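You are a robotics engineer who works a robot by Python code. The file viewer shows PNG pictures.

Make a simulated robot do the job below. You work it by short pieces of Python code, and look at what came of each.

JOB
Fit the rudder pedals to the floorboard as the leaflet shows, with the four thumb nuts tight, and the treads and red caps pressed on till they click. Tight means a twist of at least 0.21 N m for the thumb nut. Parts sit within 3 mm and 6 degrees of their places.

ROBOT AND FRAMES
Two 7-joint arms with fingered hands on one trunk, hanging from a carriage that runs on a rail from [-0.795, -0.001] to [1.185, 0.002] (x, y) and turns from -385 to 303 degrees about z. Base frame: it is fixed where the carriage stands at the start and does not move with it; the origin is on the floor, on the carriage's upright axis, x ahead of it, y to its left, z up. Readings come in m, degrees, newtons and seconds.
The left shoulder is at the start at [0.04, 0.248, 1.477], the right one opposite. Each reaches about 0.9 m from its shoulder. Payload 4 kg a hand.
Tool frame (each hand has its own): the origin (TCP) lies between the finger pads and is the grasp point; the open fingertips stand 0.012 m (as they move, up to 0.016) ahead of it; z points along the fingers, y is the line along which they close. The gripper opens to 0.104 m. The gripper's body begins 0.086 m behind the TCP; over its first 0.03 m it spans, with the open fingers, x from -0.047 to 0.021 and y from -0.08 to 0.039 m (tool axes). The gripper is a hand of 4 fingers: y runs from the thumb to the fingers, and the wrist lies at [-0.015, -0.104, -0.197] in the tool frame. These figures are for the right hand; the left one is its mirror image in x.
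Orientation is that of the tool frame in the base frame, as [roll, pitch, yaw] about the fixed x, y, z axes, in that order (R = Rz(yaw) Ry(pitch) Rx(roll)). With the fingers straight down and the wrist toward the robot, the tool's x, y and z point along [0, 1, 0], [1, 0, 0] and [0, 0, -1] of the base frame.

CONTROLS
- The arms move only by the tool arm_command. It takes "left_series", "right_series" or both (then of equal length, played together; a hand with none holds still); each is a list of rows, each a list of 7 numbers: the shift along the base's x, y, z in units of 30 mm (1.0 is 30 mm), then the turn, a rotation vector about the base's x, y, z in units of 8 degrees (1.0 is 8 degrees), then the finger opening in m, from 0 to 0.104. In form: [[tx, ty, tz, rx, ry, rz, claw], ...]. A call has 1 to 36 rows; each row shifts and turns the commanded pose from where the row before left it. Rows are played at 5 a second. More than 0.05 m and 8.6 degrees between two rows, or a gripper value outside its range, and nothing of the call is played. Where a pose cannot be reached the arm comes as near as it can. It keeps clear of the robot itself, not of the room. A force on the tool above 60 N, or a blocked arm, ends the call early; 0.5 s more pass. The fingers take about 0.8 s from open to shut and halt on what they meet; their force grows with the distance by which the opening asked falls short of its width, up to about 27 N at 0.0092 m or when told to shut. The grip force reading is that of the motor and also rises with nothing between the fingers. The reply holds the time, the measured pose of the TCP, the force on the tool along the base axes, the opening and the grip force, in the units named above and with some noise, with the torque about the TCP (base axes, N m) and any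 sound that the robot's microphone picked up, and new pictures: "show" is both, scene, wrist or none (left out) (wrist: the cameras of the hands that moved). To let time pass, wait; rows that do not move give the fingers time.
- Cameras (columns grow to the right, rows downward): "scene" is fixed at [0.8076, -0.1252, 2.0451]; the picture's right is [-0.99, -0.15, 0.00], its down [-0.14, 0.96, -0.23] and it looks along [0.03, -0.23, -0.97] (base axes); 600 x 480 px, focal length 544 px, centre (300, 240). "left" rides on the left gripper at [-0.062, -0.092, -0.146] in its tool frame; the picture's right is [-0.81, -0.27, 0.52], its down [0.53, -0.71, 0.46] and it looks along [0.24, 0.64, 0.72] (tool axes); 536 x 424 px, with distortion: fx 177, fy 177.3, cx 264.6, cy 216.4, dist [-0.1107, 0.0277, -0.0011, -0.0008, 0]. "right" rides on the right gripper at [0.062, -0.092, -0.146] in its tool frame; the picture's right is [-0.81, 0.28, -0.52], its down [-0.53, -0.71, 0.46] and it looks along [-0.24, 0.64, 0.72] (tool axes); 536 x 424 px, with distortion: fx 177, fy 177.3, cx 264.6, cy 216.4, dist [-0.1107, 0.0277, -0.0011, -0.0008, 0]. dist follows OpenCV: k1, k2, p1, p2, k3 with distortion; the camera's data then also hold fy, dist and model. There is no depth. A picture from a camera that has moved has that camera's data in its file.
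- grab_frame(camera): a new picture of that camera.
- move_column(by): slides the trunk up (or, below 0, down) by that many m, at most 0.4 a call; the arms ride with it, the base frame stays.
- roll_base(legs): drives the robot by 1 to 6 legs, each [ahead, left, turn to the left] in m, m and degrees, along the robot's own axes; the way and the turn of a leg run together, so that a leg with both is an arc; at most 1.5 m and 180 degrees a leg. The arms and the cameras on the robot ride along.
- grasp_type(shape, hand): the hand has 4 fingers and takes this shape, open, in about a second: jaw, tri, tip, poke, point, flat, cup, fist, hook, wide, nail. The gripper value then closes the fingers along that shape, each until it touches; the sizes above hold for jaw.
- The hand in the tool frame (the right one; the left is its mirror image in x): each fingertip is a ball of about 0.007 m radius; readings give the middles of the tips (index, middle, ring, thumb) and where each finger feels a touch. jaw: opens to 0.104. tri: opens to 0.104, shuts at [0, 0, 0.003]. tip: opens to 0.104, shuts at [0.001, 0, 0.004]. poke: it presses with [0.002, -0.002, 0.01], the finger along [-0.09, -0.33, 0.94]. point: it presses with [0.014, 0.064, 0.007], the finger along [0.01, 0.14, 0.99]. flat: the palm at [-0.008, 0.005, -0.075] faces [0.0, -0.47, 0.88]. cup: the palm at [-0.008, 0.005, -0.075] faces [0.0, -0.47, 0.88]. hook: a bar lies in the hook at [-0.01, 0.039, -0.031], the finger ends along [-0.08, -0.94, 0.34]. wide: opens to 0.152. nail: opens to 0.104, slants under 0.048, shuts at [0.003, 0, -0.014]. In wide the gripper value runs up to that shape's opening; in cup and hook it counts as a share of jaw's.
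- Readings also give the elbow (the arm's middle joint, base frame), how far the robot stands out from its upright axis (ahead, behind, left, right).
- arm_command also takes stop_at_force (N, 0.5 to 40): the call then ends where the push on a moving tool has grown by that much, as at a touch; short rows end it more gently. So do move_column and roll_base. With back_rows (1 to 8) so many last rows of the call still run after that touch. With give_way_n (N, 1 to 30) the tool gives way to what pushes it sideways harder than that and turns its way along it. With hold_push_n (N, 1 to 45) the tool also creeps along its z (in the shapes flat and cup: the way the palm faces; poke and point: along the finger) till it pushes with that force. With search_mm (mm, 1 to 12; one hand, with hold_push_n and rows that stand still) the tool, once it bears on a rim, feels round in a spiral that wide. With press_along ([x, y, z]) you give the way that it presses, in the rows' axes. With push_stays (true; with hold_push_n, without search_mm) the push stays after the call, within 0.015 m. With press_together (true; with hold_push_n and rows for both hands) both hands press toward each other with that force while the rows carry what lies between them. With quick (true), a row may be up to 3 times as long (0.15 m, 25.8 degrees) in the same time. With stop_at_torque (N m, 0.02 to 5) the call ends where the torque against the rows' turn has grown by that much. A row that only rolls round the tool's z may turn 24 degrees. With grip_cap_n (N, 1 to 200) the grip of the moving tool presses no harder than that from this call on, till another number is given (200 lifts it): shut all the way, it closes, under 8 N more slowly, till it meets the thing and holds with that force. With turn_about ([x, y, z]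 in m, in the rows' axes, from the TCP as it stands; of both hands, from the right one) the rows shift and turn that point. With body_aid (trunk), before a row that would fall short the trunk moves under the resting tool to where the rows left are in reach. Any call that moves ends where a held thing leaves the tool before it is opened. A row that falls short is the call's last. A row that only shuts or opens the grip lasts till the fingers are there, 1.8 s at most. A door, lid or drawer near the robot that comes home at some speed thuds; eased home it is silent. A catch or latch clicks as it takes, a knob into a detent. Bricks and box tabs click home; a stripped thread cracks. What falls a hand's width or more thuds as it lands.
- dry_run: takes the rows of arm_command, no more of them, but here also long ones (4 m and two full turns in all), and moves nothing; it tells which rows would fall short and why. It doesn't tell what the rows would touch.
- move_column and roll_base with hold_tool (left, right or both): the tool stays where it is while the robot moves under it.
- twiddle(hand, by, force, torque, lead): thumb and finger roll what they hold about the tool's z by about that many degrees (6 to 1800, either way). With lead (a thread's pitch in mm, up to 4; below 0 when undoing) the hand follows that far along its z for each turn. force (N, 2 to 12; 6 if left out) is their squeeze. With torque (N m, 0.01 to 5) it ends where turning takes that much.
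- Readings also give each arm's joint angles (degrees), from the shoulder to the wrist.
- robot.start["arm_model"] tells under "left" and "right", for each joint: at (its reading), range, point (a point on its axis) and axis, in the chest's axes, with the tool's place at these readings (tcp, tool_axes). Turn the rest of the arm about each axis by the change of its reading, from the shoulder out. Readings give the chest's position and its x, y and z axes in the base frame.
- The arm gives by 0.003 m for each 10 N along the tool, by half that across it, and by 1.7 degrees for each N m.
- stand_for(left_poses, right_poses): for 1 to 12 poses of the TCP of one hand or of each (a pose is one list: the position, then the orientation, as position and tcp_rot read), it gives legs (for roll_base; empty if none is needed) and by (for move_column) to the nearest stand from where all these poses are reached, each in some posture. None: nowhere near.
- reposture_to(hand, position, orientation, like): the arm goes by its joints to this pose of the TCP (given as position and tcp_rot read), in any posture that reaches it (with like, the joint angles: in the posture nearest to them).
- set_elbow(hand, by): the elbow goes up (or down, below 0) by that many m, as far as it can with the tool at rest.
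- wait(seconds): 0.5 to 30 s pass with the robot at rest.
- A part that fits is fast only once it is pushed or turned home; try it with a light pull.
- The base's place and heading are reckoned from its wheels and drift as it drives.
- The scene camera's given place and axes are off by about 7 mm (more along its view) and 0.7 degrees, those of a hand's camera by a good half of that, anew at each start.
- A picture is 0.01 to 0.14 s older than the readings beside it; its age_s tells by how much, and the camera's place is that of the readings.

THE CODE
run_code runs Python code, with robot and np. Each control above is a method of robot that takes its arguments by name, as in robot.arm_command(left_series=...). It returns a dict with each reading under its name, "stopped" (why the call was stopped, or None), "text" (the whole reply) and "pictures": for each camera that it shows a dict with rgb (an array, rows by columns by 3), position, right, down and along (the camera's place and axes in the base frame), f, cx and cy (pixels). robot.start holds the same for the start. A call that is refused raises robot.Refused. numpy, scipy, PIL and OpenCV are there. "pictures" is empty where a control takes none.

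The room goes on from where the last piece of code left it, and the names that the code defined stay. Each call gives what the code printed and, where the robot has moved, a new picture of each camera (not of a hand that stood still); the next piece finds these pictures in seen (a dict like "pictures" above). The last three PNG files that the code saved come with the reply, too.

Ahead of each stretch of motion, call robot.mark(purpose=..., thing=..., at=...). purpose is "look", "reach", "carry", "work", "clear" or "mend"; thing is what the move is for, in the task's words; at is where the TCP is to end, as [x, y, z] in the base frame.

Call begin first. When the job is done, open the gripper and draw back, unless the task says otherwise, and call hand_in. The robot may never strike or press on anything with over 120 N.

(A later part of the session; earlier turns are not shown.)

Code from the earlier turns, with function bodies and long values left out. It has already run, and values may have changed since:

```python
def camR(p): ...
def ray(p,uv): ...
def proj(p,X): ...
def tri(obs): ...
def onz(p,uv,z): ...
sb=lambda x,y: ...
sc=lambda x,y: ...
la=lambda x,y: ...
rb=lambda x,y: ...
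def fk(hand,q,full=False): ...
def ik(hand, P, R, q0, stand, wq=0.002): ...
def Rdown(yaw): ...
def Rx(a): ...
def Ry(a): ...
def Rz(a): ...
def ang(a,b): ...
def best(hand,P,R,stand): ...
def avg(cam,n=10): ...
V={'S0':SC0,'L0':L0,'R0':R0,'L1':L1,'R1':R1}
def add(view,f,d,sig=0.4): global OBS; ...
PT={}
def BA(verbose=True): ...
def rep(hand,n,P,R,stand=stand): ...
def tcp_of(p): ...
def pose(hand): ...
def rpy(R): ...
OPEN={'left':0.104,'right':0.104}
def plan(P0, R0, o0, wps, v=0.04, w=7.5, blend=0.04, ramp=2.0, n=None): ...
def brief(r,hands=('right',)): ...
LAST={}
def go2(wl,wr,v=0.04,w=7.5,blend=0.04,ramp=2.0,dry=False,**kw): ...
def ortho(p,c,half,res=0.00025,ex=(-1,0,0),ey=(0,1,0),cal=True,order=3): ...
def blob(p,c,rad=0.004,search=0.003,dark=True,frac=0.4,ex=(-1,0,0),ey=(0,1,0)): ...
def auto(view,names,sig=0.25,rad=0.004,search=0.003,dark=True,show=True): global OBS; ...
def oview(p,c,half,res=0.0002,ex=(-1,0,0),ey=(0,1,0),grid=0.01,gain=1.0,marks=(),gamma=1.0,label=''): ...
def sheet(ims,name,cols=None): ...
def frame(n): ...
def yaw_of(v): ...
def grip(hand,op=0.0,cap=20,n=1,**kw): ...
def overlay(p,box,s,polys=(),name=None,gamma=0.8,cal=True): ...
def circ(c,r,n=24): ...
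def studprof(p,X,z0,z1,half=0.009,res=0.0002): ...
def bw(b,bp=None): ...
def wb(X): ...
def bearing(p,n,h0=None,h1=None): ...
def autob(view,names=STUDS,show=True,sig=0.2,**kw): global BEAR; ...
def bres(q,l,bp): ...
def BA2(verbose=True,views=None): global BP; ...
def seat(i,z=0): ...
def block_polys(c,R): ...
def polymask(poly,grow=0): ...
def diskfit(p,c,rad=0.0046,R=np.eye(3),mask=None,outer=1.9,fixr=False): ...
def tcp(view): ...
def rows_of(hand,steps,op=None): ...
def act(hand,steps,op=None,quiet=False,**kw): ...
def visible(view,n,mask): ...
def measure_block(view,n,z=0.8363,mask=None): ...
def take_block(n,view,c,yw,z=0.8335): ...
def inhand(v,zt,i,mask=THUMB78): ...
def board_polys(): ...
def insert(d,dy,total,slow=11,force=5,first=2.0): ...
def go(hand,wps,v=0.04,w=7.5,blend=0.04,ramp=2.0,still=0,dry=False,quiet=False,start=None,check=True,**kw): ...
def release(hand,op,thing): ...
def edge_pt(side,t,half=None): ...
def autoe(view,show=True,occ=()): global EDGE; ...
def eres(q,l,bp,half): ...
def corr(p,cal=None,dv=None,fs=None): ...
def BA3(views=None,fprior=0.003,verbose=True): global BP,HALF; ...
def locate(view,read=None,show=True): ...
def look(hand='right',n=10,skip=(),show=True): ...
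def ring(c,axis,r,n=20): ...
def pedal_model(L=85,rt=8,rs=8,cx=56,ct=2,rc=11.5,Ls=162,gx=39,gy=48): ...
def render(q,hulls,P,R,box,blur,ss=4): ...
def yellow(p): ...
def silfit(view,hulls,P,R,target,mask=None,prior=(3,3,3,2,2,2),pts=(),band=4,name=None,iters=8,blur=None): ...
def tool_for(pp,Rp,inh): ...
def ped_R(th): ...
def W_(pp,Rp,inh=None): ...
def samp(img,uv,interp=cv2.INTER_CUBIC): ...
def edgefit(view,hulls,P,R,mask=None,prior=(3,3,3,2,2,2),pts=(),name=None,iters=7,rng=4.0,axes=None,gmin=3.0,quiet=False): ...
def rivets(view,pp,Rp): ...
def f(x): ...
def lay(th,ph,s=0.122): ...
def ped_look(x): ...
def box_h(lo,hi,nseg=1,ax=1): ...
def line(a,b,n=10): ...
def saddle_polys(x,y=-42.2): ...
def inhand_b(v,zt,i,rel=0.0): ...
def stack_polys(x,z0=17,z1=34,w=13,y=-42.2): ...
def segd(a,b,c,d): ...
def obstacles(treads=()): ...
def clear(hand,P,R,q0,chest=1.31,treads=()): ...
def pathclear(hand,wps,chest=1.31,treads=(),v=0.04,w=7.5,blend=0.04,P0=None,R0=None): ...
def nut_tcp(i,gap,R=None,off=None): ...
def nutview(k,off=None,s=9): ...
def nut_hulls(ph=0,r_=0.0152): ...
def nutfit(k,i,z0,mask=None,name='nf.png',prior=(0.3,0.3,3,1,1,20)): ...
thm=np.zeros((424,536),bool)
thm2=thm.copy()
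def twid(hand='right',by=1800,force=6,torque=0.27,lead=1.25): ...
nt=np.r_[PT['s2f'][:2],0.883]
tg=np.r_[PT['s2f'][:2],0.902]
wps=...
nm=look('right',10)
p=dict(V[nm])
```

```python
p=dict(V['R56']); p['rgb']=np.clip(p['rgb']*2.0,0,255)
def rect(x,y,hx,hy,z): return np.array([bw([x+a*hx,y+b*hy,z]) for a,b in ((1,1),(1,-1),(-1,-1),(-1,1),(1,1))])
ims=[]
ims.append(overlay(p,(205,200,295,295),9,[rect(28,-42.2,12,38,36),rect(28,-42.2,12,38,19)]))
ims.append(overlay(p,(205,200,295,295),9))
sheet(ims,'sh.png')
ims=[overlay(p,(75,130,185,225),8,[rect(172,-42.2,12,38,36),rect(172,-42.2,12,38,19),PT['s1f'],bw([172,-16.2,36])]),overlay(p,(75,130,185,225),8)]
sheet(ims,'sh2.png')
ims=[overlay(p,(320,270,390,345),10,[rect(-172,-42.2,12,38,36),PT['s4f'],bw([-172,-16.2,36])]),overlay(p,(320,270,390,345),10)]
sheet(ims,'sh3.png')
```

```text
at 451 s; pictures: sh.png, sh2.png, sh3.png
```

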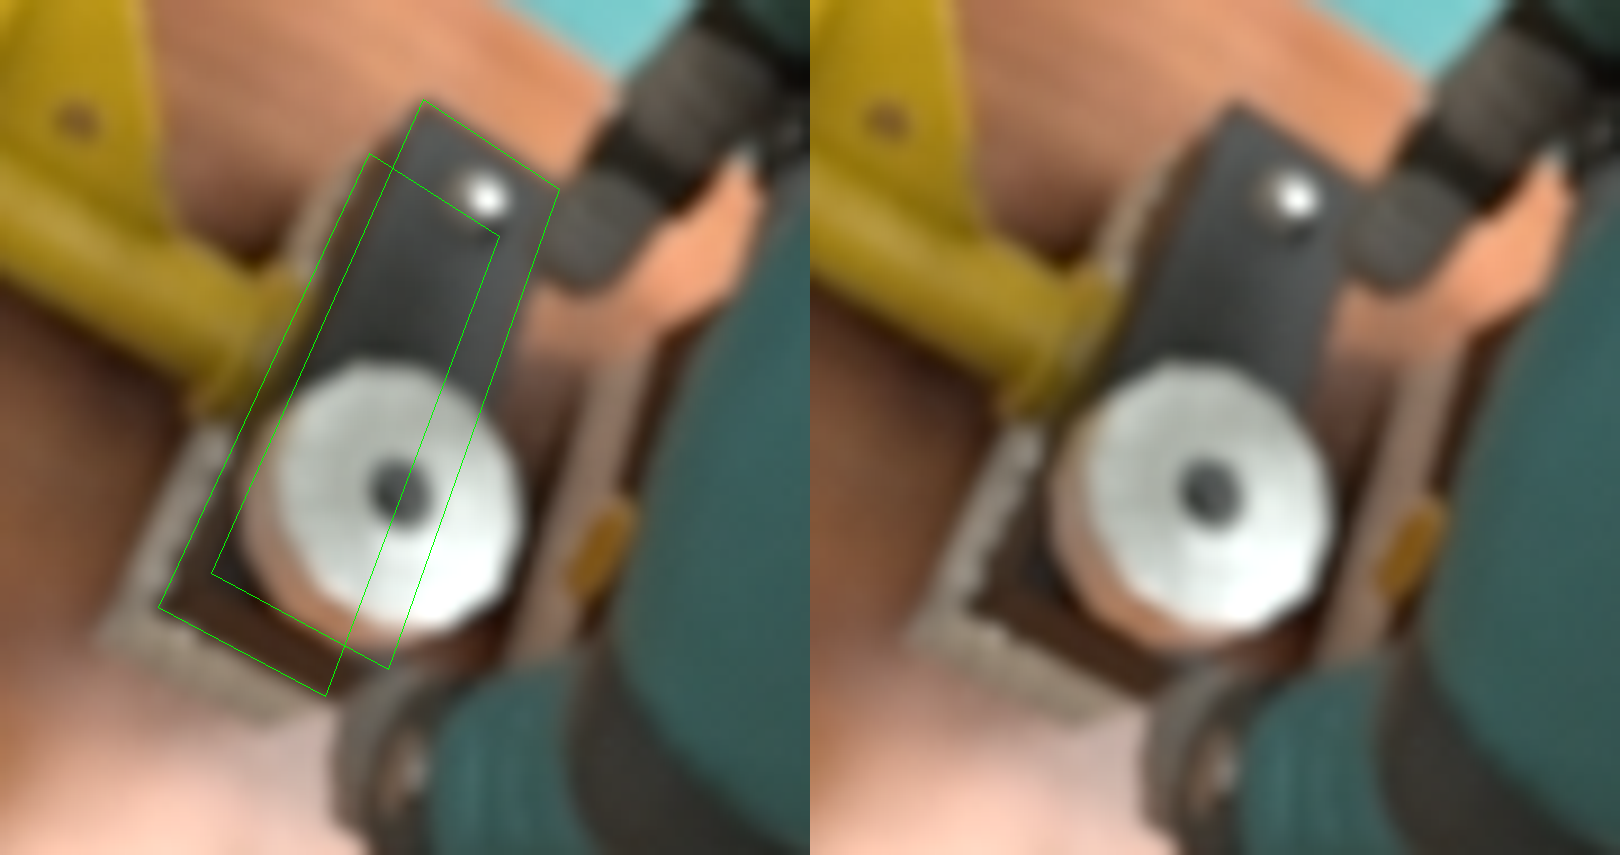

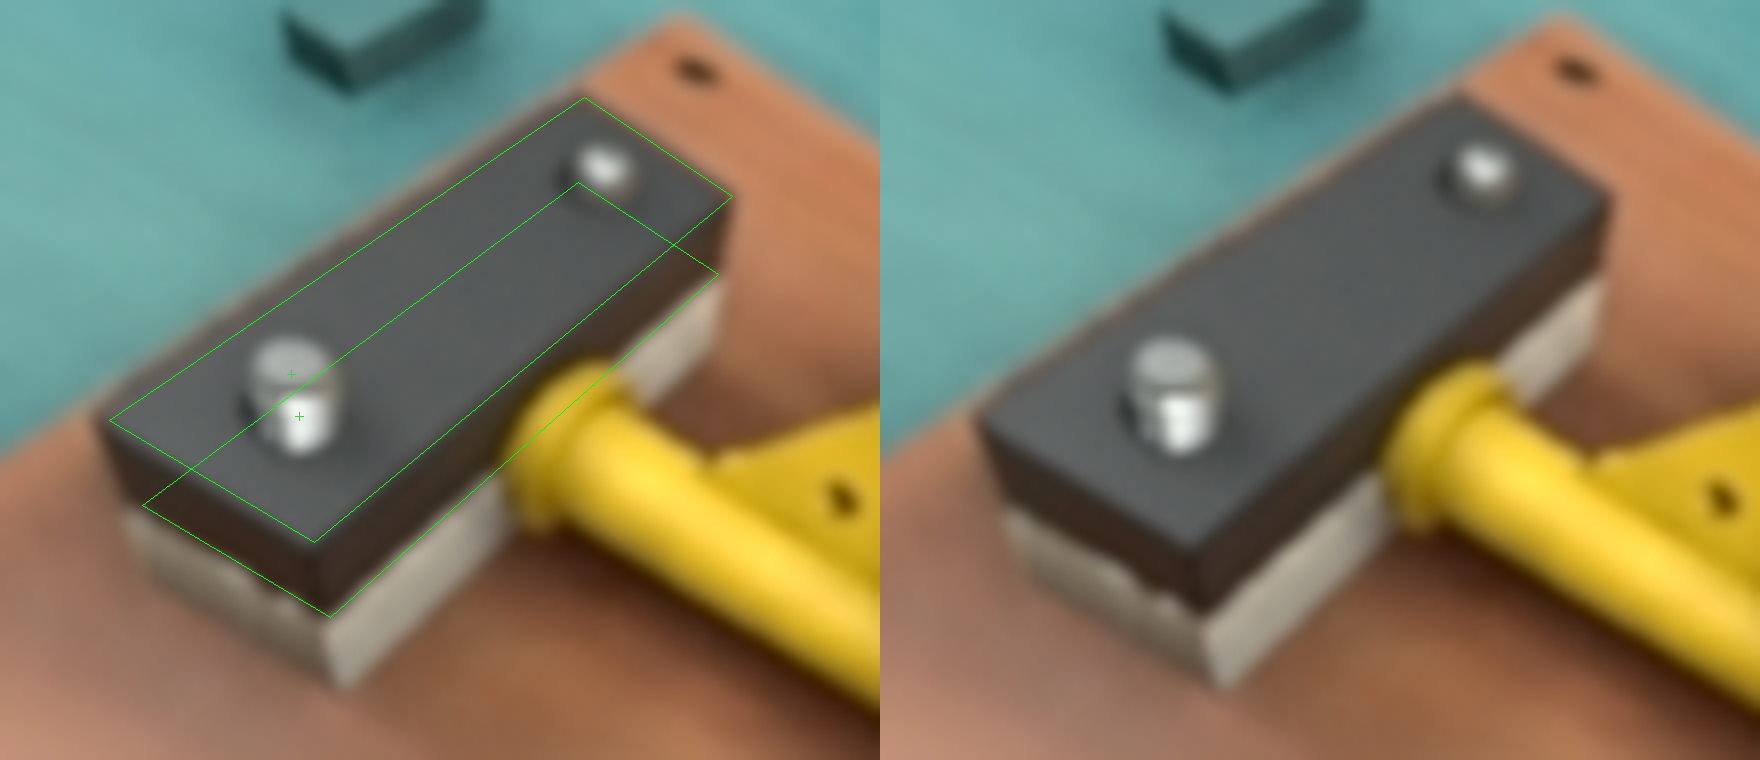

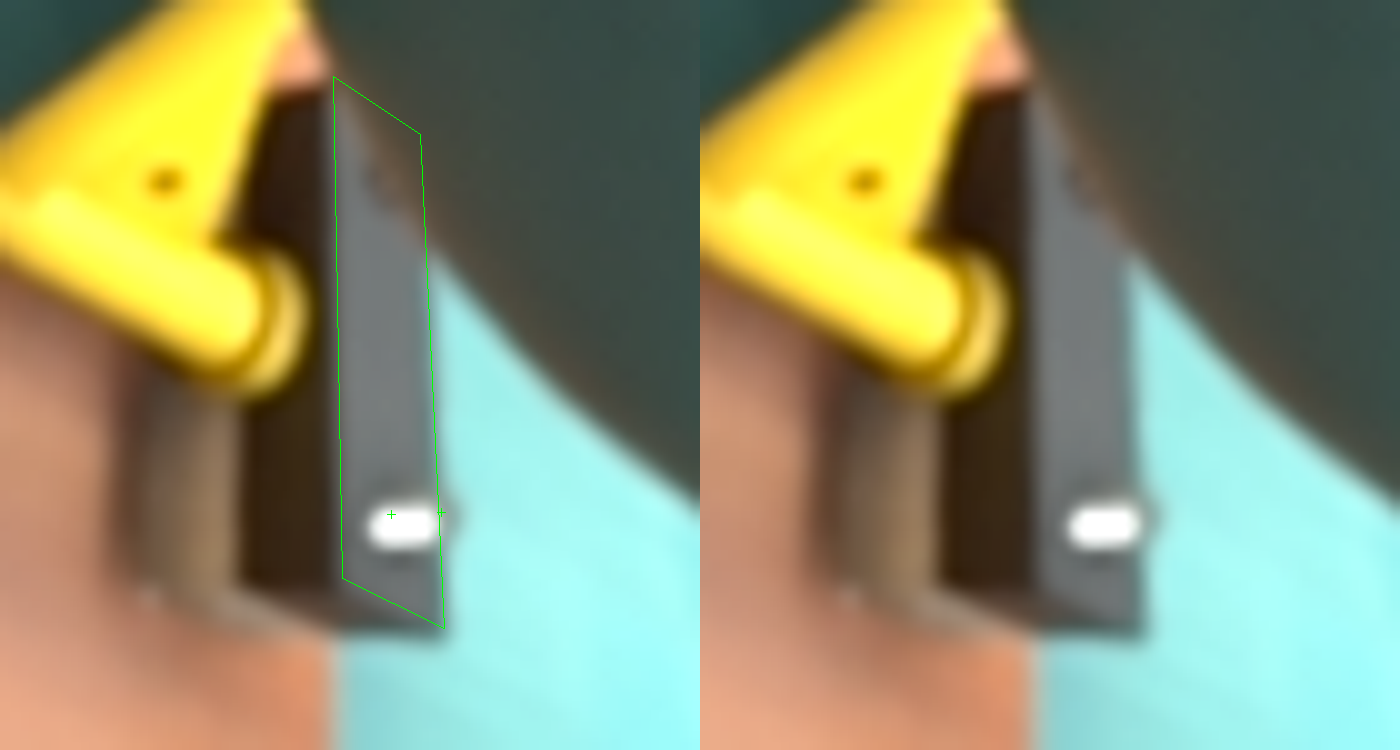

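```python
tg=np.array([0.8597,-0.4426,0.8840])
robot.mark(purpose='mend',thing='thumb nut',at=tg.tolist())
r=go('right',[(tg+[0,0,0.011],Rdown(0),0.046),(tg,Rdown(0),0.046)],v=0.005,w=2,ramp=1,blend=0.003,start='R56',stop_at_force=4)
nm=look('right',8); print(tcp(nm)[0],rpy(tcp(nm)[1])); Pn,Rn=nutfit(nm,2,0.884,thm)
```

```text
t=453.2 stopped=None
 right: pos [0.8599, -0.4426, 0.8833] rot [179.8, 0.0, -0.2] F [0.4, 0.6, -0.1] T [-0.01, -0.04, -0.01] open 0.0458 grip 0.0 q [34.4, 16.2, -71.9, 104.2, 2.3, -88.0, 72.5]
   right joints allow a turn about the tool's z of: [50.0, -240.0]
 chest z 1.3079
R57 dv [ 0.22  0.27 -0.13] [ 0.01 -0.01 -0.01] sd [0.24 0.29 0.18] res {'TL': [0.3, 0.2]} {'pinR1': 0.0} edges 12 0.13
[ 0.8601 -0.443   0.8837] [179.85   0.01  -0.12]
fit [ 0.59 -0.06 -0.5  -0.16 -0.25  9.35] sd [0.17 0.25 0.42 0.84 0.6  1.04] mad 0.32 bias 0.32 n 67
R57 nut top [ 0.8601 -0.4425  0.8835] board z [ 28.6 -16.3  52.9] [-0.18 -0.23  9.35]
at 457 s; pictures: scene, right, nf.png
```

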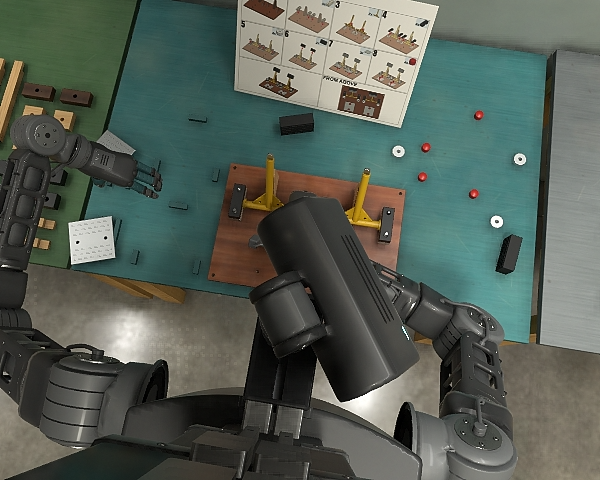

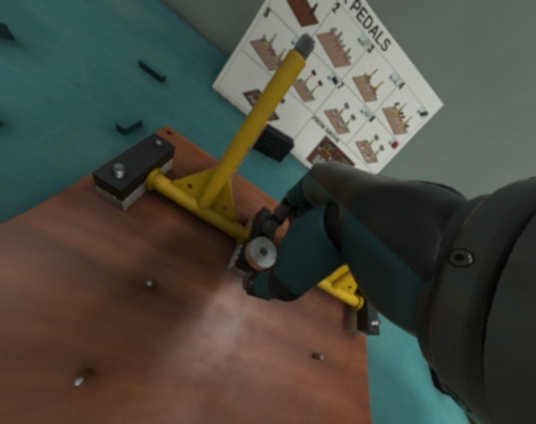

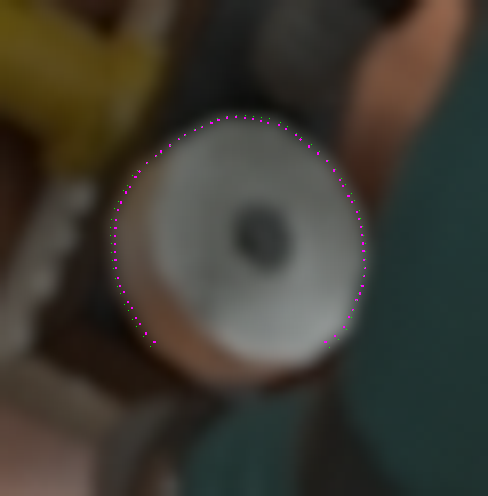

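```python
robot.mark(purpose='work',thing='thumb nut',at=[0.8597,-0.4426,0.881])
r=twid(by=180,force=6,torque=0.08)
nm=look('right',8); print(tcp(nm)[0],rpy(tcp(nm)[1])); Pn,Rn=nutfit(nm,2,0.883,thm)
```

```text
t=463.1 stopped=the twist at the wrist rose to the torque asked for
 right: pos [0.8602, -0.4425, 0.8834] rot [179.8, 0.0, -0.2] F [0.0, 0.7, -0.4] T [-0.02, -0.02, -0.02] open 0.0381 grip 0.1 q [34.4, 16.2, -71.9, 104.2, 2.3, -88.0, 72.5]
   left_mean force: [-0.05, -0.04, 0.0]
   right_mean force: [0.24, 0.22, -0.07]
   fingers rolled: 27.0
   strokes: 1
   stopped: the twist at the wrist rose to the torque asked for
 chest z 1.3079
[[0.0006, 0.0245, 0.0033], [-0.0079, -0.0033, -0.0473], [-0.0248, -0.0052, -0.0546], [-0.0001, -0.0261, 0.0032]]
R58 dv [ 0.29  0.25 -0.15] [ 0.01 -0.   -0.01] sd [0.24 0.3  0.18] res {'TL': [0.3, 0.2]} {'pinR1': 0.2} edges 12 0.13
[ 0.8602 -0.443   0.8837] [179.85   0.01  -0.12]
fit [ 0.52  0.12  0.4  -1.03 -0.66  3.76] sd [0.16 0.21 0.34 0.75 0.73 1.31] mad 0.26 bias 0.24 n 68
R58 nut top [ 0.8601 -0.4423  0.8834] board z [ 28.5 -16.1  52.8] [-1.05 -0.62  3.76]
at 467 s; pictures: scene, right, nf.png
```

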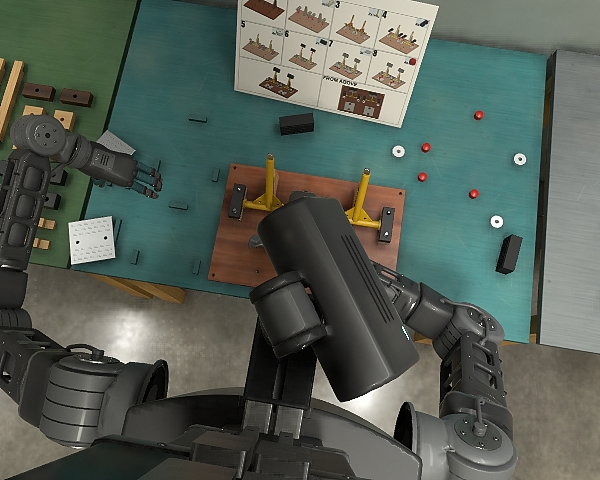

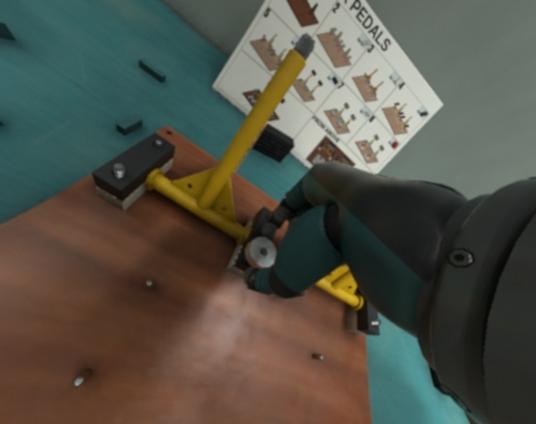

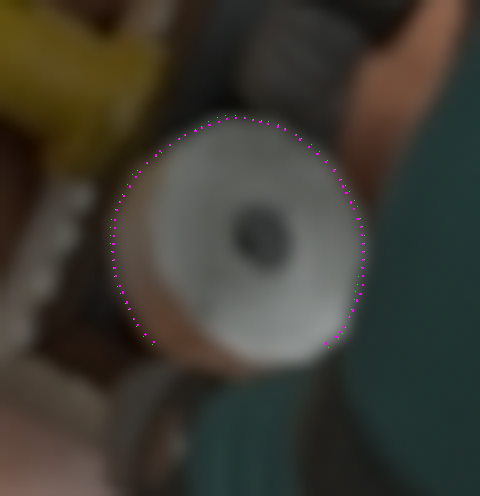

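```python
r=grip('right',0.0,20)
def tq(r,hand='right'): return r[hand+'_torque'][2]
log=[]
for j in range(8):
    r=act('right',[(0,0,0,0,0,-2),(0,0,0,0,0,-2)],quiet=True,stop_at_torque=0.3)
    log.append((r['right_tcp_rot'][2],tq(r)))
    print(r['right_tcp_rot'],r['right_position'],r['right_torque'],r['right_force'],r['right_opening'],r['right_fingertips'][0],r['right_fingertips'][3],r.get('right_touch'),r['stopped'],[l for l in r['text'].split('\n') if 'sound' in l])
    if abs(tq(r))>0.26 or r['stopped']: break
nm=look('right',8); print(tcp(nm)[0],rpy(tcp(nm)[1]))
a,b=nutview(nm); sheet([a,b],'sh.png')
```

```text
t=469.9 stopped=None
 right: pos [0.8604, -0.4426, 0.8832] rot [179.9, 0.0, -0.1] F [1.1, -0.2, -0.3] T [0.02, -0.03, 0.05] open 0.0249 grip 11.2 q [34.4, 16.1, -71.9, 104.2, 2.3, -88.0, 72.5]
   left_mean force: [-0.22, -0.24, -0.06]
   right_mean force: [0.06, -0.3, -0.23]
   right_touch: [[-0.0013, 0.0143, 0.0039], -, -, [0.0004, -0.0158, 0.0031]]
   right joints allow a turn about the tool's z of: [50.0, -240.0]
 chest z 1.3079
[[0.0008, 0.0178, 0.0044], [-0.0094, -0.0039, -0.0532], [-0.0249, -0.0071, -0.061], [-0.0001, -0.0213, 0.0033]]
[179.8, -0.2, -4.3] [0.8615, -0.4426, 0.8833] [0.03, -0.02, 0.08] [3.0, -1.0, 0.1] 0.0243 [-0.0005, 0.0184, 0.0036] [-0.0002, -0.0206, 0.0025] [[-0.0018, 0.0154, 0.0041], None, None, [-0.003, -0.0155, 0.003]] None []
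[179.8, 0.0, -8.3] [0.861, -0.4426, 0.8832] [-0.03, -0.03, 0.08] [1.1, -1.6, -0.6] 0.0233 [0.0023, 0.0178, 0.0044] [0.0002, -0.02, 0.0027] [[-0.0006, 0.0136, 0.0035], None, None, [-0.0024, -0.0149, 0.0035]] None []
[180.0, -0.3, -11.9] [0.8616, -0.4422, 0.883] [-0.03, 0.01, 0.2] [5.1, -2.3, 0.5] 0.0219 [0.0004, 0.0172, 0.0049] [-0.0014, -0.0195, 0.0015] [[-0.0016, 0.0142, 0.0032], None, None, [-0.0018, -0.0131, 0.0016]] None []
[180.0, -0.1, -16.0] [0.8602, -0.4428, 0.8837] [-0.03, -0.02, 0.09] [2.5, -0.7, 0.1] 0.0219 [0.0008, 0.0173, 0.0038] [0.0019, -0.0188, 0.0034] [[0.0003, 0.0145, 0.0043], None, None, [0.0006, -0.0138, 0.0035]] None []
[179.7, -0.1, -20.1] [0.8588, -0.4429, 0.8838] [-0.06, -0.02, -0.08] [-1.1, -0.4, 0.7] 0.023 [0.0055, 0.0177, 0.0044] [0.0019, -0.0188, 0.0034] [[0.0056, 0.0134, 0.0045], None, None, [0.0009, -0.0146, 0.0029]] None []
[-180.0, -0.4, -23.4] [0.8649, -0.4446, 0.8837] [-0.07, -0.03, 0.25] [7.1, -4.5, -0.7] 0.0201 [0.0006, 0.0163, 0.0044] [0.0011, -0.0182, 0.0016] [[-0.0011, 0.0148, 0.004], None, None, [-0.0007, -0.0131, 0.0024]] None []
[179.9, -0.6, -27.2] [0.8649, -0.4433, 0.8829] [-0.06, -0.04, 0.32] [7.7, -5.5, -0.4] 0.0206 [-0.0005, 0.0156, 0.0041] [-0.0001, -0.0179, 0.0031] [[-0.0008, 0.0149, 0.0037], None, None, [-0.0007, -0.0128, 0.0015]] None []
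R59 dv [ 0.3   0.92 -0.7 ] [ 0.01 -0.    0.01] sd [0.2  0.22 0.15] res {'BR': [-0.2, -0.0], 'TL': [0.4, 0.3]} {'pinR1': 0.3, 'pinR2': 0.6} edges 22 0.13
[ 0.8651 -0.4444  0.8843] [179.97  -0.45 -27.6 ]
at 481 s; pictures: scene, right, sh.png
```

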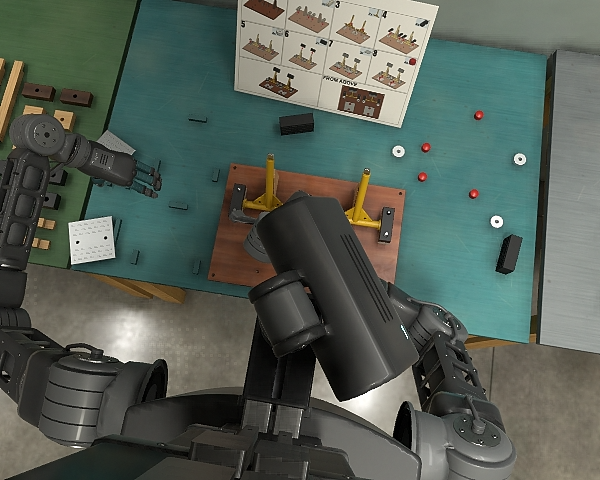

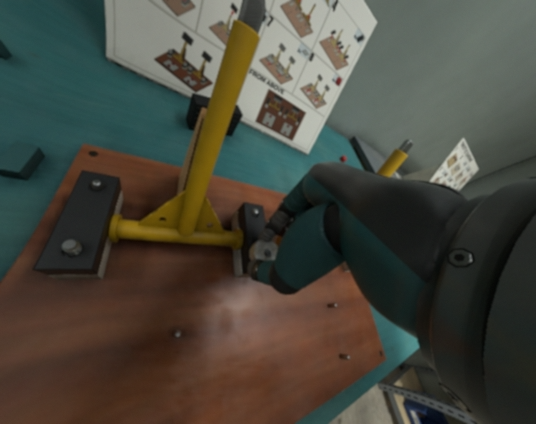

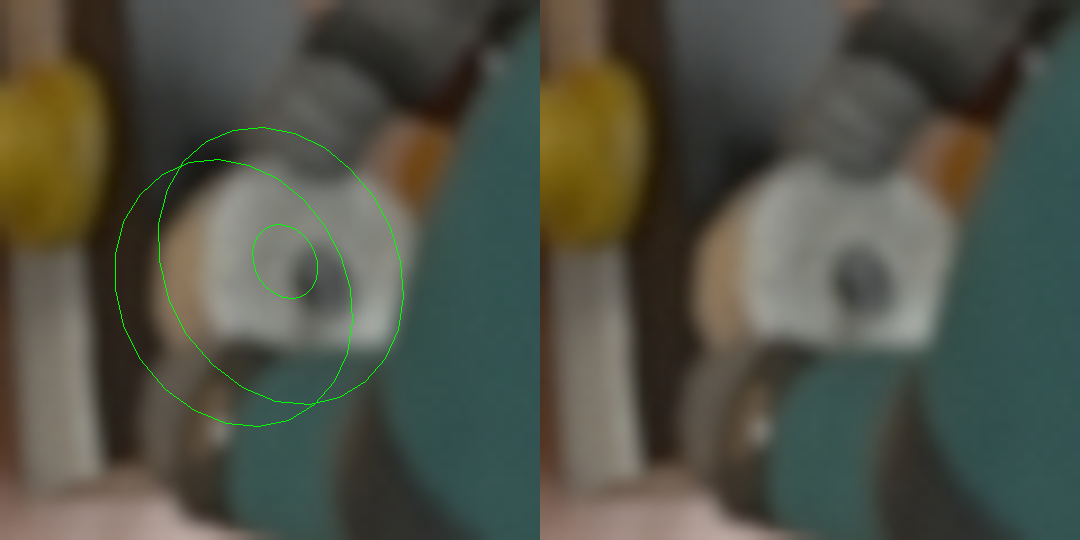

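```python
for j in range(4):
    r=robot.wait(seconds=0.5); LAST['r']=r
    print(r['time'],r['right_position'],r['right_tcp_rot'],'T',r['right_torque'],'F',r['right_force'],r.get('right_mean force'),r['right_gripper_force'],r['right_opening'],r.get('right_touch'),r['chest position'],r['chest axes'][2],r['right_joint angles'])
print(V['R59']['spread'],V['R58']['spread'])
```

```text
483.7 [0.8637, -0.4439, 0.8847] [-180.0, -0.3, -27.8] T [-0.04, -0.03, 0.25] F [6.3, -3.9, 0.5] [5.89, -3.85, -0.26] 20.3 0.0208 [[-0.0008, 0.0146, 0.0034], None, None, [0.0009, -0.0128, 0.002]] [0.8236, 0.0007, 1.3099] [-0.0009, 0.0005, 1.0] [31.3, 5.6, -68.3, 95.7, -6.3, -104.5, 90.4]
484.5 [0.8637, -0.4438, 0.8846] [-180.0, -0.3, -27.7] T [-0.07, -0.02, 0.32] F [6.2, -3.2, 0.0] [5.14, -3.39, 0.1] 19.8 0.0209 [[0.0003, 0.0145, 0.0036], None, None, [0.0009, -0.0127, 0.0029]] [0.8236, 0.0007, 1.3099] [-0.0009, 0.0005, 1.0] [31.3, 5.6, -68.3, 95.8, -6.3, -104.5, 90.4]
485.2 [0.8637, -0.4438, 0.8846] [-180.0, -0.3, -27.7] T [-0.05, 0.04, 0.25] F [6.1, -3.8, 0.8] [5.62, -3.56, 0.05] 20.2 0.0209 [[0.0002, 0.0149, 0.0037], None, None, [0.0013, -0.0126, 0.0026]] [0.8236, 0.0007, 1.3099] [-0.0009, 0.0005, 1.0] [31.3, 5.6, -68.3, 95.8, -6.3, -104.5, 90.4]
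486.0 [0.8637, -0.4438, 0.8846] [-180.0, -0.3, -27.7] T [-0.07, 0.02, 0.28] F [6.0, -3.3, -0.2] [5.64, -3.48, 0.12] 19.9 0.0209 [[-0.0002, 0.0148, 0.0045], None, None, [0.0013, -0.012, 0.0017]] [0.8236, 0.0007, 1.3099] [-0.0009, 0.0005, 1.0] [31.3, 5.6, -68.3, 95.8, -6.3, -104.5, 90.4]
[0.0002 0.0001 0.0002] [0. 0. 0.]
at 486 s; pictures: scene
```

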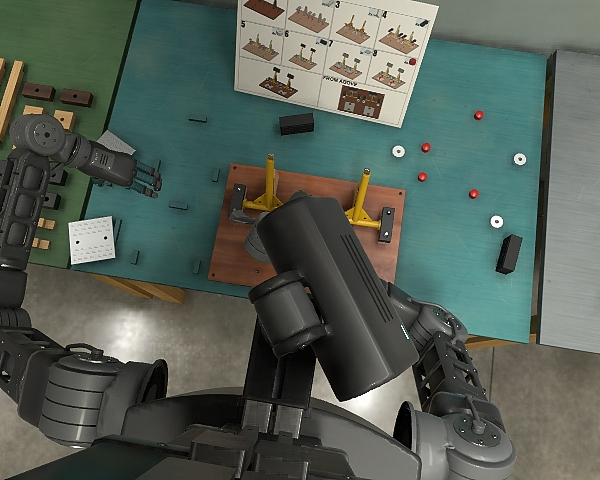

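```python
r=release('right',0.05,'thumb nut')
nm=look('right',8); print(tcp(nm)[0],rpy(tcp(nm)[1])); Pn,Rn=nutfit(nm,2,0.883,thm)
n2=PT['n2']
P,R=pose('right')
wps=[([P[0],P[1],0.907],None,0.05),([0.83,-0.40,0.915],Rdown(-10),0.05),([0.67,-0.405,0.915],Rdown(12),0.05),([0.645,-0.56,0.905],Rdown(20),0.05),([n2[0],n2[1],0.88],Rdown(20),0.05),([n2[0],n2[1],0.858],Rdown(20),0.05)]
d=pathclear('right',wps,blend=0.035)
if d>0.012:
    robot.mark(purpose='reach',thing='thumb nut',at=[float(n2[0]),float(n2[1]),0.858])
    r=go('right',wps,blend=0.035)
    nm=look('right',10); print(tcp(nm)[0])
    print(diskfit(V[nm],PT['n2'],0.0042,outer=2.2)); print(diskfit(V[nm],PT['n2'],0.015,outer=1.25))
    oview(V[nm],PT['n2'],0.026,0.0001,marks=[PT['n2']],label=nm).save('ov.png')
```

```text
released [0.8642, -0.4435, 0.8828] 0.0501 [0.9, 0.7, -0.9] []
R60 dv [-0.18  0.64  0.2 ] [ 0.01  0.01 -0.  ] sd [0.2  0.21 0.15] res {'BR': [-0.1, -0.1], 'TL': [0.4, 0.2]} {'pinR1': 0.3, 'pinR2': 0.6} edges 22 0.14
[ 0.8641 -0.4436  0.8841] [179.95  -0.52 -27.3 ]
fit [ 0.42 -0.52 -0.4  -0.22  0.56 -5.11] sd [0.24 0.2  0.46 0.92 0.86 1.46] mad 0.25 bias 0.19 n 47
R60 nut top [ 0.86   -0.4429  0.8826] board z [ 28.4 -16.7  52. ] [-0.24  0.55 -5.11]
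16 rows; worst (np.float64(0.028), 'cam/stemR', array([ 0.65 , -0.644,  0.884])) joint margin 15
t=499.8 stopped=None
 right: pos [0.6473, -0.6593, 0.8585] rot [180.0, 0.6, 19.1] F [-0.1, 0.2, 0.1] T [-0.02, -0.01, 0.03] open 0.05 grip 0.0 q [48.4, 31.3, -63.1, 71.4, 43.2, -46.1, 21.0]
   right joints allow a turn about the tool's z of: [100.0, -60.0]
 chest z 1.3091
R61 dv [-0.4   0.13  0.3 ] [-0.    0.01 -0.03] sd [0.22 0.12 0.47] res {'TR': [0.1, -0.1]} {} edges 9 0.28
[ 0.6466 -0.6595  0.8585]
(array([ 0.6518, -0.6593,  0.8342]), np.float64(4.1888717470341055), np.float64(-24.915065887036086), np.float64(0.16307806390541663))
(array([ 0.6511, -0.6606,  0.8342]), np.float64(30.369814457839432), np.float64(56.64383386909199), np.float64(0.17543426090132908))
at 504 s; pictures: scene, right, nf.png, ov.png
```

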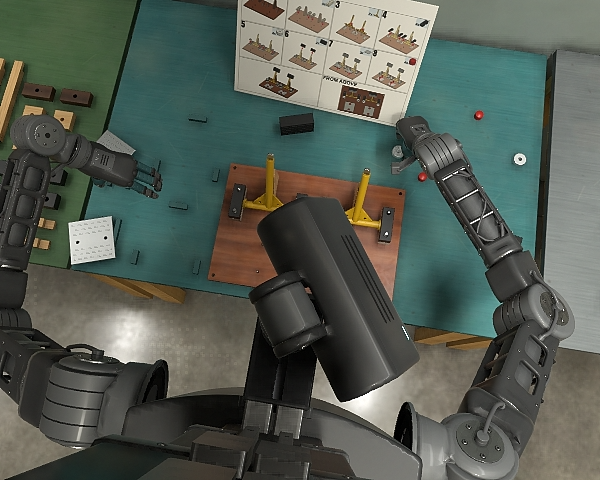

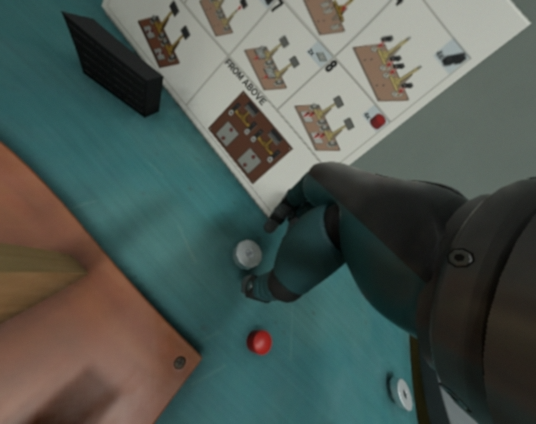

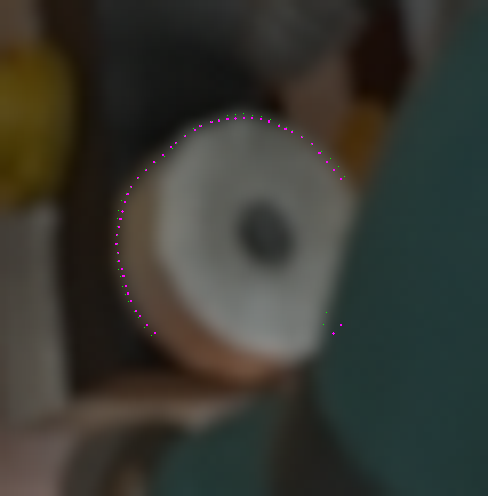

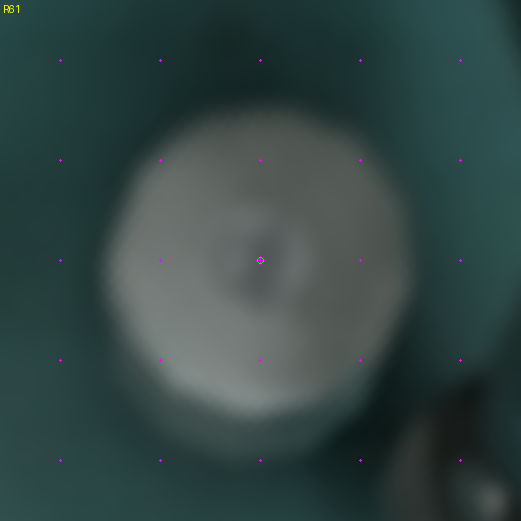

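```python
def pick_nut(c,yaw,view,cap=12):
    Rg=Rdown(yaw); c=np.array([c[0],c[1],0.8337])+Rg[:,1]*0.0005
    robot.mark(purpose='reach',thing='thumb nut',at=c.tolist())
    r=go('right',[(c+[0,0,0.012],Rg,0.048),(c,Rg,0.048)],v=0.008,w=2,ramp=1,blend=0.005,start=view,stop_at_force=4)
    nm=look('right',6); P,R=tcp(nm)
    Pn,Rn=edgefit(nm,nut_hulls(0,0.0150),np.r_[c[:2],0.8342],np.eye(3),thm,(3,3,0.2,0.3,0.3,20),rng=2.5,name='nf.png')
    off=R.T@(Pn-P); print('tcp',P,'nut',Pn,'in tool',(off*1000).round(2)); return nm,off
nm,off=pick_nut([0.6513,-0.6608],19,'R61')
if abs(off[0])<0.0013 and abs(off[1])<0.003 and abs(off[2])<0.0015:
    r=grip('right',0.0,12); ZT=off[2]
```

```text
t=506.4 stopped=None
 right: pos [0.6507, -0.6612, 0.8349] rot [-180.0, 0.2, 19.0] F [-0.2, -0.4, 0.1] T [-0.03, 0.0, 0.04] open 0.0476 grip 0.0 q [47.4, 28.9, -63.4, 66.8, 43.0, -43.0, 19.7]
   right joints allow a turn about the tool's z of: [100.0, -60.0]
 chest z 1.3091
R62 dv [-1.   -0.62  0.02] [-0.   -0.   -0.01] sd [0.24 0.11 0.48] res {'TR': [0.2, -1.0]} {} edges 8 0.23
fit [-0.3  -0.48  0.03 -0.17 -0.17 -2.53] sd [0.12 0.2  0.19 0.28 0.28 1.43] mad 0.19 bias 0.07 n 67
tcp [ 0.6513 -0.6611  0.8346] nut [ 0.6512 -0.6617  0.8342] in tool [-0.3   0.56  0.36]
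t=511.3 stopped=None
 right: pos [0.6506, -0.661, 0.8345] rot [-180.0, 0.2, 19.0] F [-0.5, 0.3, -0.1] T [-0.02, -0.03, 0.02] open 0.0247 grip 12.0 q [47.4, 28.9, -63.4, 66.8, 43.0, -42.9, 19.7]
   left_mean force: [0.08, 0.03, -0.05]
   right_mean force: [0.17, 0.01, 0.24]
   right_touch: [[0.0009, 0.0147, 0.0037], -, -, [-0.0013, -0.0143, 0.0027]]
   right joints allow a turn about the tool's z of: [100.0, -60.0]
 chest z 1.3091
[[0.0, 0.0202, 0.0047], [-0.0087, -0.0039, -0.0515], [-0.0253, -0.0066, -0.0595], [-0.0002, -0.0193, 0.0026]]
at 512 s; pictures: scene, right, nf.png
```

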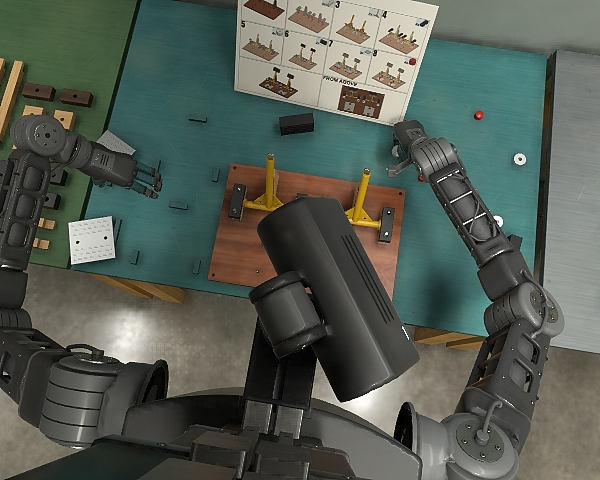

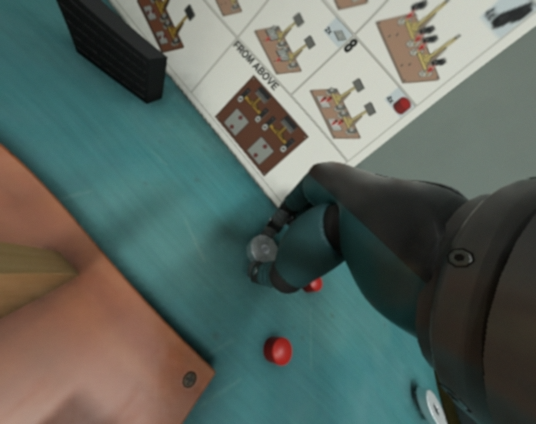

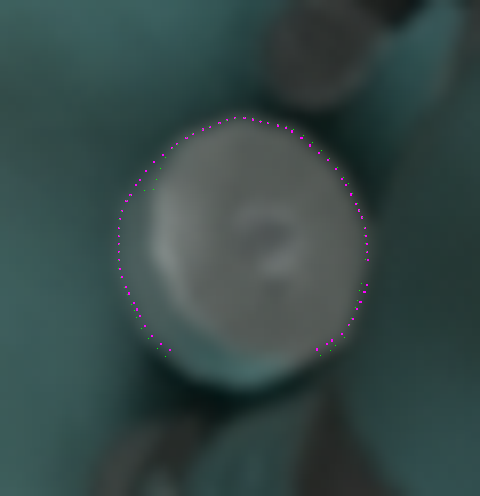

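```python
NOFF=np.array([-0.0002,0.0002,0.0004]); RS=Rdown(25)
tg=nut_tcp(3,0.005,RS)
wps=[([0.650,-0.655,0.875],None,None),([0.645,-0.57,0.912],Rdown(20),None),([0.665,-0.405,0.915],Rdown(22),None),([0.785,-0.405,0.915],RS,None),([tg[0],tg[1],0.908],RS,None),(tg,RS,None)]
d=pathclear('right',wps,blend=0.03,v=0.035)
def hover_nut(i,wps,RS):
    tg=wps[-1][0]
    robot.mark(purpose='carry',thing='thumb nut',at=np.array(tg).tolist())
    r=go('right',wps,v=0.035,blend=0.03); print(r['right_fingertips'])
    nm=look('right',10); P,R=tcp(nm); print(P,tg,rpy(R))
    Pn,Rn=edgefit(nm,nut_hulls(0,0.0150),P+R@NOFF,np.eye(3),thm2,(2,2,0.3,4,4,20),rng=2.5,name='nf.png')
    off=R.T@(Pn-P); print('in tool',(off*1000).round(2),rpy(Rn))
    a,b=nutview(nm); sheet([a,b],'sh.png')
    return nm,off
if d>0.012: nm,off=hover_nut(3,wps,RS)
```

```text
16 rows; worst (np.float64(0.025), 'cam/stemR', array([ 0.65 , -0.654,  0.867])) joint margin 15
t=518.1 stopped=None
 right: pos [0.8056, -0.4422, 0.8916] rot [-179.8, -0.4, 24.8] F [-0.3, 0.3, -1.1] T [0.01, -0.03, 0.0] open 0.0239 grip 12.2 q [34.9, 32.6, -68.5, 113.8, 17.5, -69.4, 48.6]
   right_touch: [[0.0017, 0.0158, 0.0033], -, -, [-0.0012, -0.0143, 0.0032]]
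   right joints allow a turn about the tool's z of: [70.0, -220.0]
 chest z 1.3084
[[-0.0003, 0.0195, 0.0044], [-0.0085, -0.0023, -0.0585], [-0.0245, -0.0042, -0.0664], [-0.0002, -0.0193, 0.0026]]
R63 dv [ 0.43 -0.36  0.02] [ 0.01 -0.   -0.04] sd [0.29 0.15 0.17] res {'TR': [-0.1, -0.0], 'TL': [0.3, 0.2]} {'pinR1': -0.3, 'pinL2': -1.2} edges 14 0.15
[ 0.8049 -0.4421  0.8925] [ 0.8036 -0.4423  0.8936] [-179.95   -0.3    24.97]
fit [ 0.96 -0.61  0.   -2.62 -1.    0.67] sd [0.15 0.27 0.29 0.99 0.65 1.22] mad 0.12 bias 0.02 n 58
in tool [0.42 1.16 0.4 ] [-2.63 -0.99  0.69]
at 522 s; pictures: scene, right, nf.png, sh.png
```

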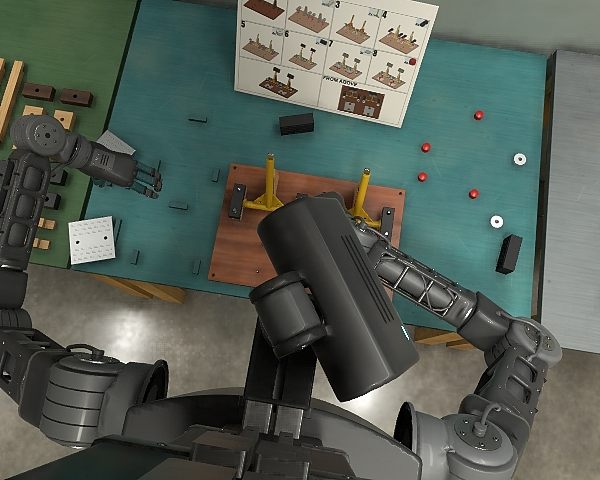

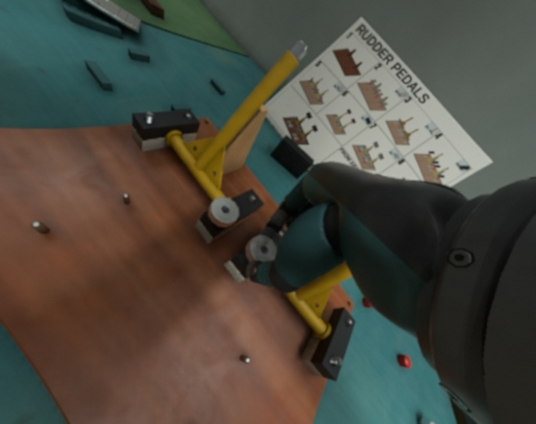

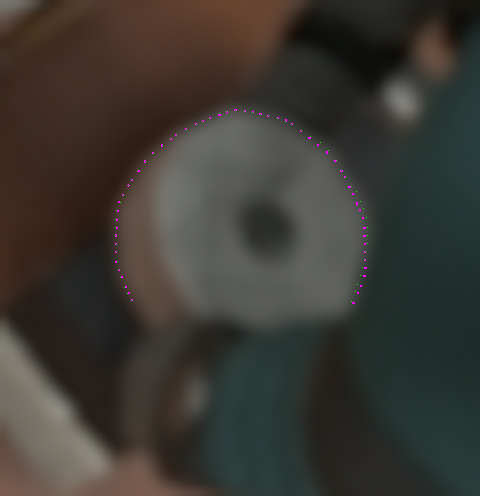

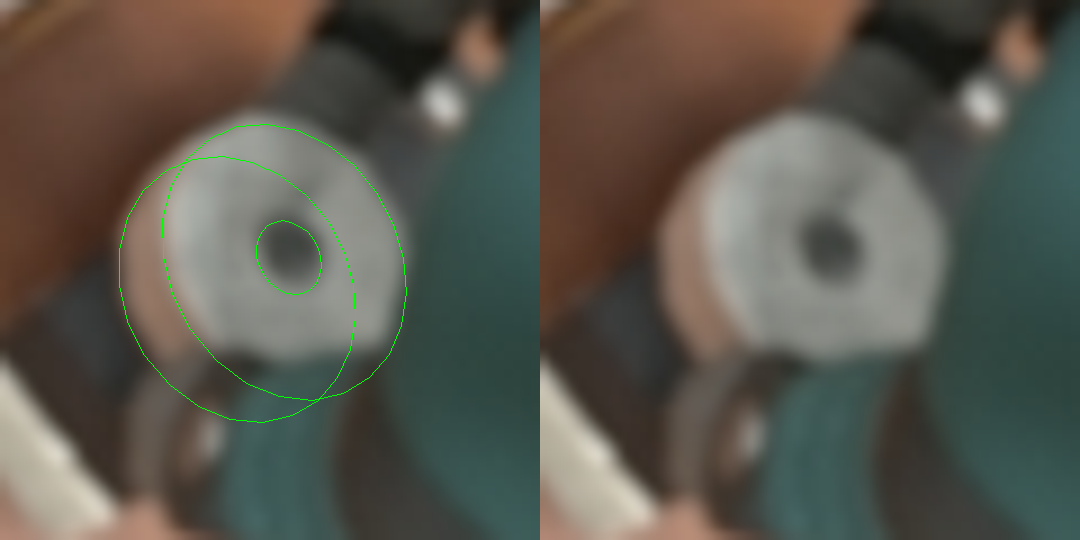

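```python
def set_nut(i,view,RS):
    t1=nut_tcp(i,0.002,RS); t2=nut_tcp(i,-0.005,RS)
    robot.mark(purpose='carry',thing='thumb nut',at=nut_tcp(i,0,RS).tolist())
    r=go('right',[(t1,RS,None),(t2,RS,None)],v=0.0015,w=1,ramp=1,blend=0.001,start=view,stop_at_force=3)
    print(nut_tcp(i,0,RS), r['right_fingertips'])
    nm=look('right',6); print(tcp(nm)[0],rpy(tcp(nm)[1]))
    Pn,Rn=nutfit(nm,i,tcp(nm)[0][2],thm2,prior=(1.5,1.5,0.5,4,4,20)); return nm,Pn,Rn,r
NOFF=np.array([0.0003,0.0007,0.0004])
nm,Pn,Rn,r=set_nut(3,'R63',RS)
```

```text
t=525.3 stopped=stopped in row 8 (right hand): the force on the tool changed by as much as was asked; the commanded pose now lies on the row's line, as far along as the tool got
 right: pos [0.8029, -0.4426, 0.8857] rot [-179.9, 0.2, 25.0] F [0.4, 0.5, 0.9] T [0.0, 0.03, 0.0] open 0.0236 grip 12.0 q [34.5, 32.6, -68.7, 113.3, 16.8, -69.0, 48.4]
   right_touch: [[0.0011, 0.0149, 0.0036], -, -, [0.0003, -0.014, 0.0028]]
   right joints allow a turn about the tool's z of: [80.0, -220.0]
   stopped in row 8 (right hand): the force on the tool changed by as much as was asked; the commanded pose now lies on the row's line, as far along as the tool got
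 chest z 1.3084
[ 0.803  -0.442   0.8886] [[0.001, 0.0192, 0.0038], [-0.0085, -0.0023, -0.0585], [-0.0245, -0.0042, -0.0664], [0.0006, -0.0187, 0.0027]]
R64 dv [ 0.72 -0.49  0.04] [ 0.   -0.01 -0.  ] sd [0.27 0.15 0.16] res {'TR': [-0.1, -0.2], 'TL': [0.2, 0.2]} {} edges 13 0.19
[ 0.8027 -0.4425  0.8868] [-179.84    0.14   24.92]
fit [ 0.41 -0.44 -0.15 -3.63  1.38  1.93] sd [0.16 0.32 0.42 1.02 1.05 1.19] mad 0.12 bias 0.02 n 59
R64 nut top [ 0.8039 -0.443   0.8866] board z [-27.6 -16.6  56. ] [-3.61  1.44  1.88]
at 528 s; pictures: scene, right, nf.png
```

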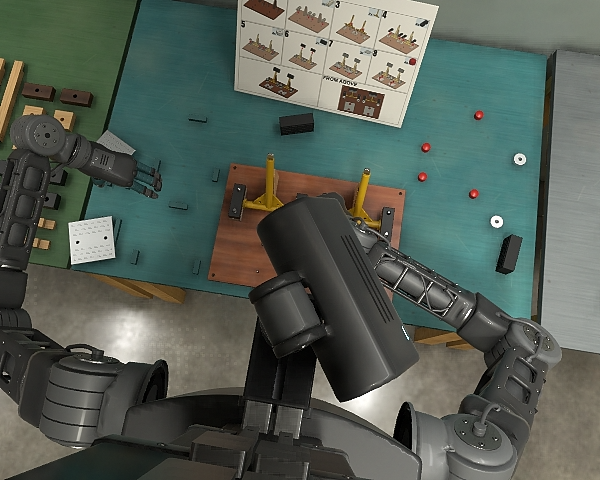

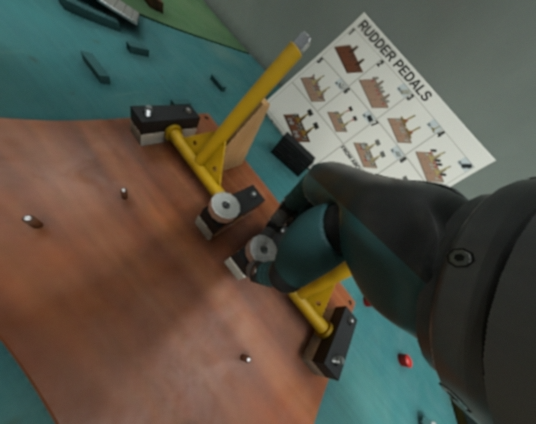

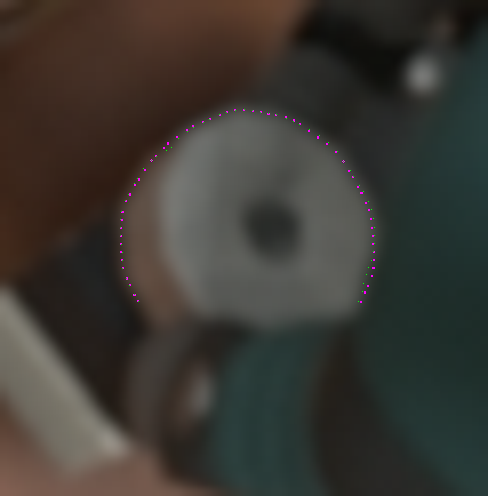

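```python
robot.mark(purpose='work',thing='thumb nut',at=nut_tcp(3,-0.005,RS).tolist())
r=twid(by=1800,force=6,torque=0.08)
nm=look('right',8); print(tcp(nm)[0],rpy(tcp(nm)[1])); Pn,Rn=nutfit(nm,3,tcp(nm)[0][2],thm)
Pn2,Rn2=nutfit(nm,2,0.883,None,name='nf2.png')
```

```text
t=580.1 stopped=the twist at the wrist rose to the torque asked for
 right: pos [0.8014, -0.4423, 0.8832] rot [-179.9, 0.2, 25.0] F [0.4, -0.1, -0.3] T [0.0, -0.01, -0.03] open 0.0325 grip 0.0 q [34.3, 32.7, -68.8, 112.9, 16.6, -68.5, 48.4]
   fingers rolled: 1167.0
   strokes: 26
   stopped: the twist at the wrist rose to the torque asked for
 chest z 1.3084
[[0.0001, 0.0233, 0.0042], [-0.0083, -0.0025, -0.0511], [-0.0253, -0.0052, -0.0593], [0.0016, -0.0244, 0.0038]]
R65 dv [ 0.52 -0.26  0.41] [ 0.02 -0.02 -0.01] sd [0.3  0.26 0.22] res {'TR': [-0.2, 0.0], 'TL': [-0.2, 0.3]} {'pinR1': -0.3, 'pinL1': -0.7, 'pinL2': -0.7} edges 10 0.27
[ 0.802  -0.4434  0.8829] [-179.86    0.23   24.85]
fit [ 0.4   0.31  1.22 -0.44 -0.99 -1.51] sd [0.12 0.26 0.38 0.81 0.77 1.47] mad 0.21 bias 0.2 n 75
R65 nut top [ 0.8039 -0.4422  0.8841] board z [-27.6 -15.9  53.5] [-0.43 -1.   -1.51]
fit [-0.08  0.26  1.   -0.46 -0.35 -2.41] sd [0.12 0.23 0.35 0.74 0.75 1.23] mad 0.16 bias 0.11 n 87
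R65 nut top [ 0.8595 -0.4422  0.884 ] board z [ 27.9 -15.9  53.4] [-0.45 -0.36 -2.4 ]
at 583 s; pictures: scene, right, nf.png, nf2.png
```

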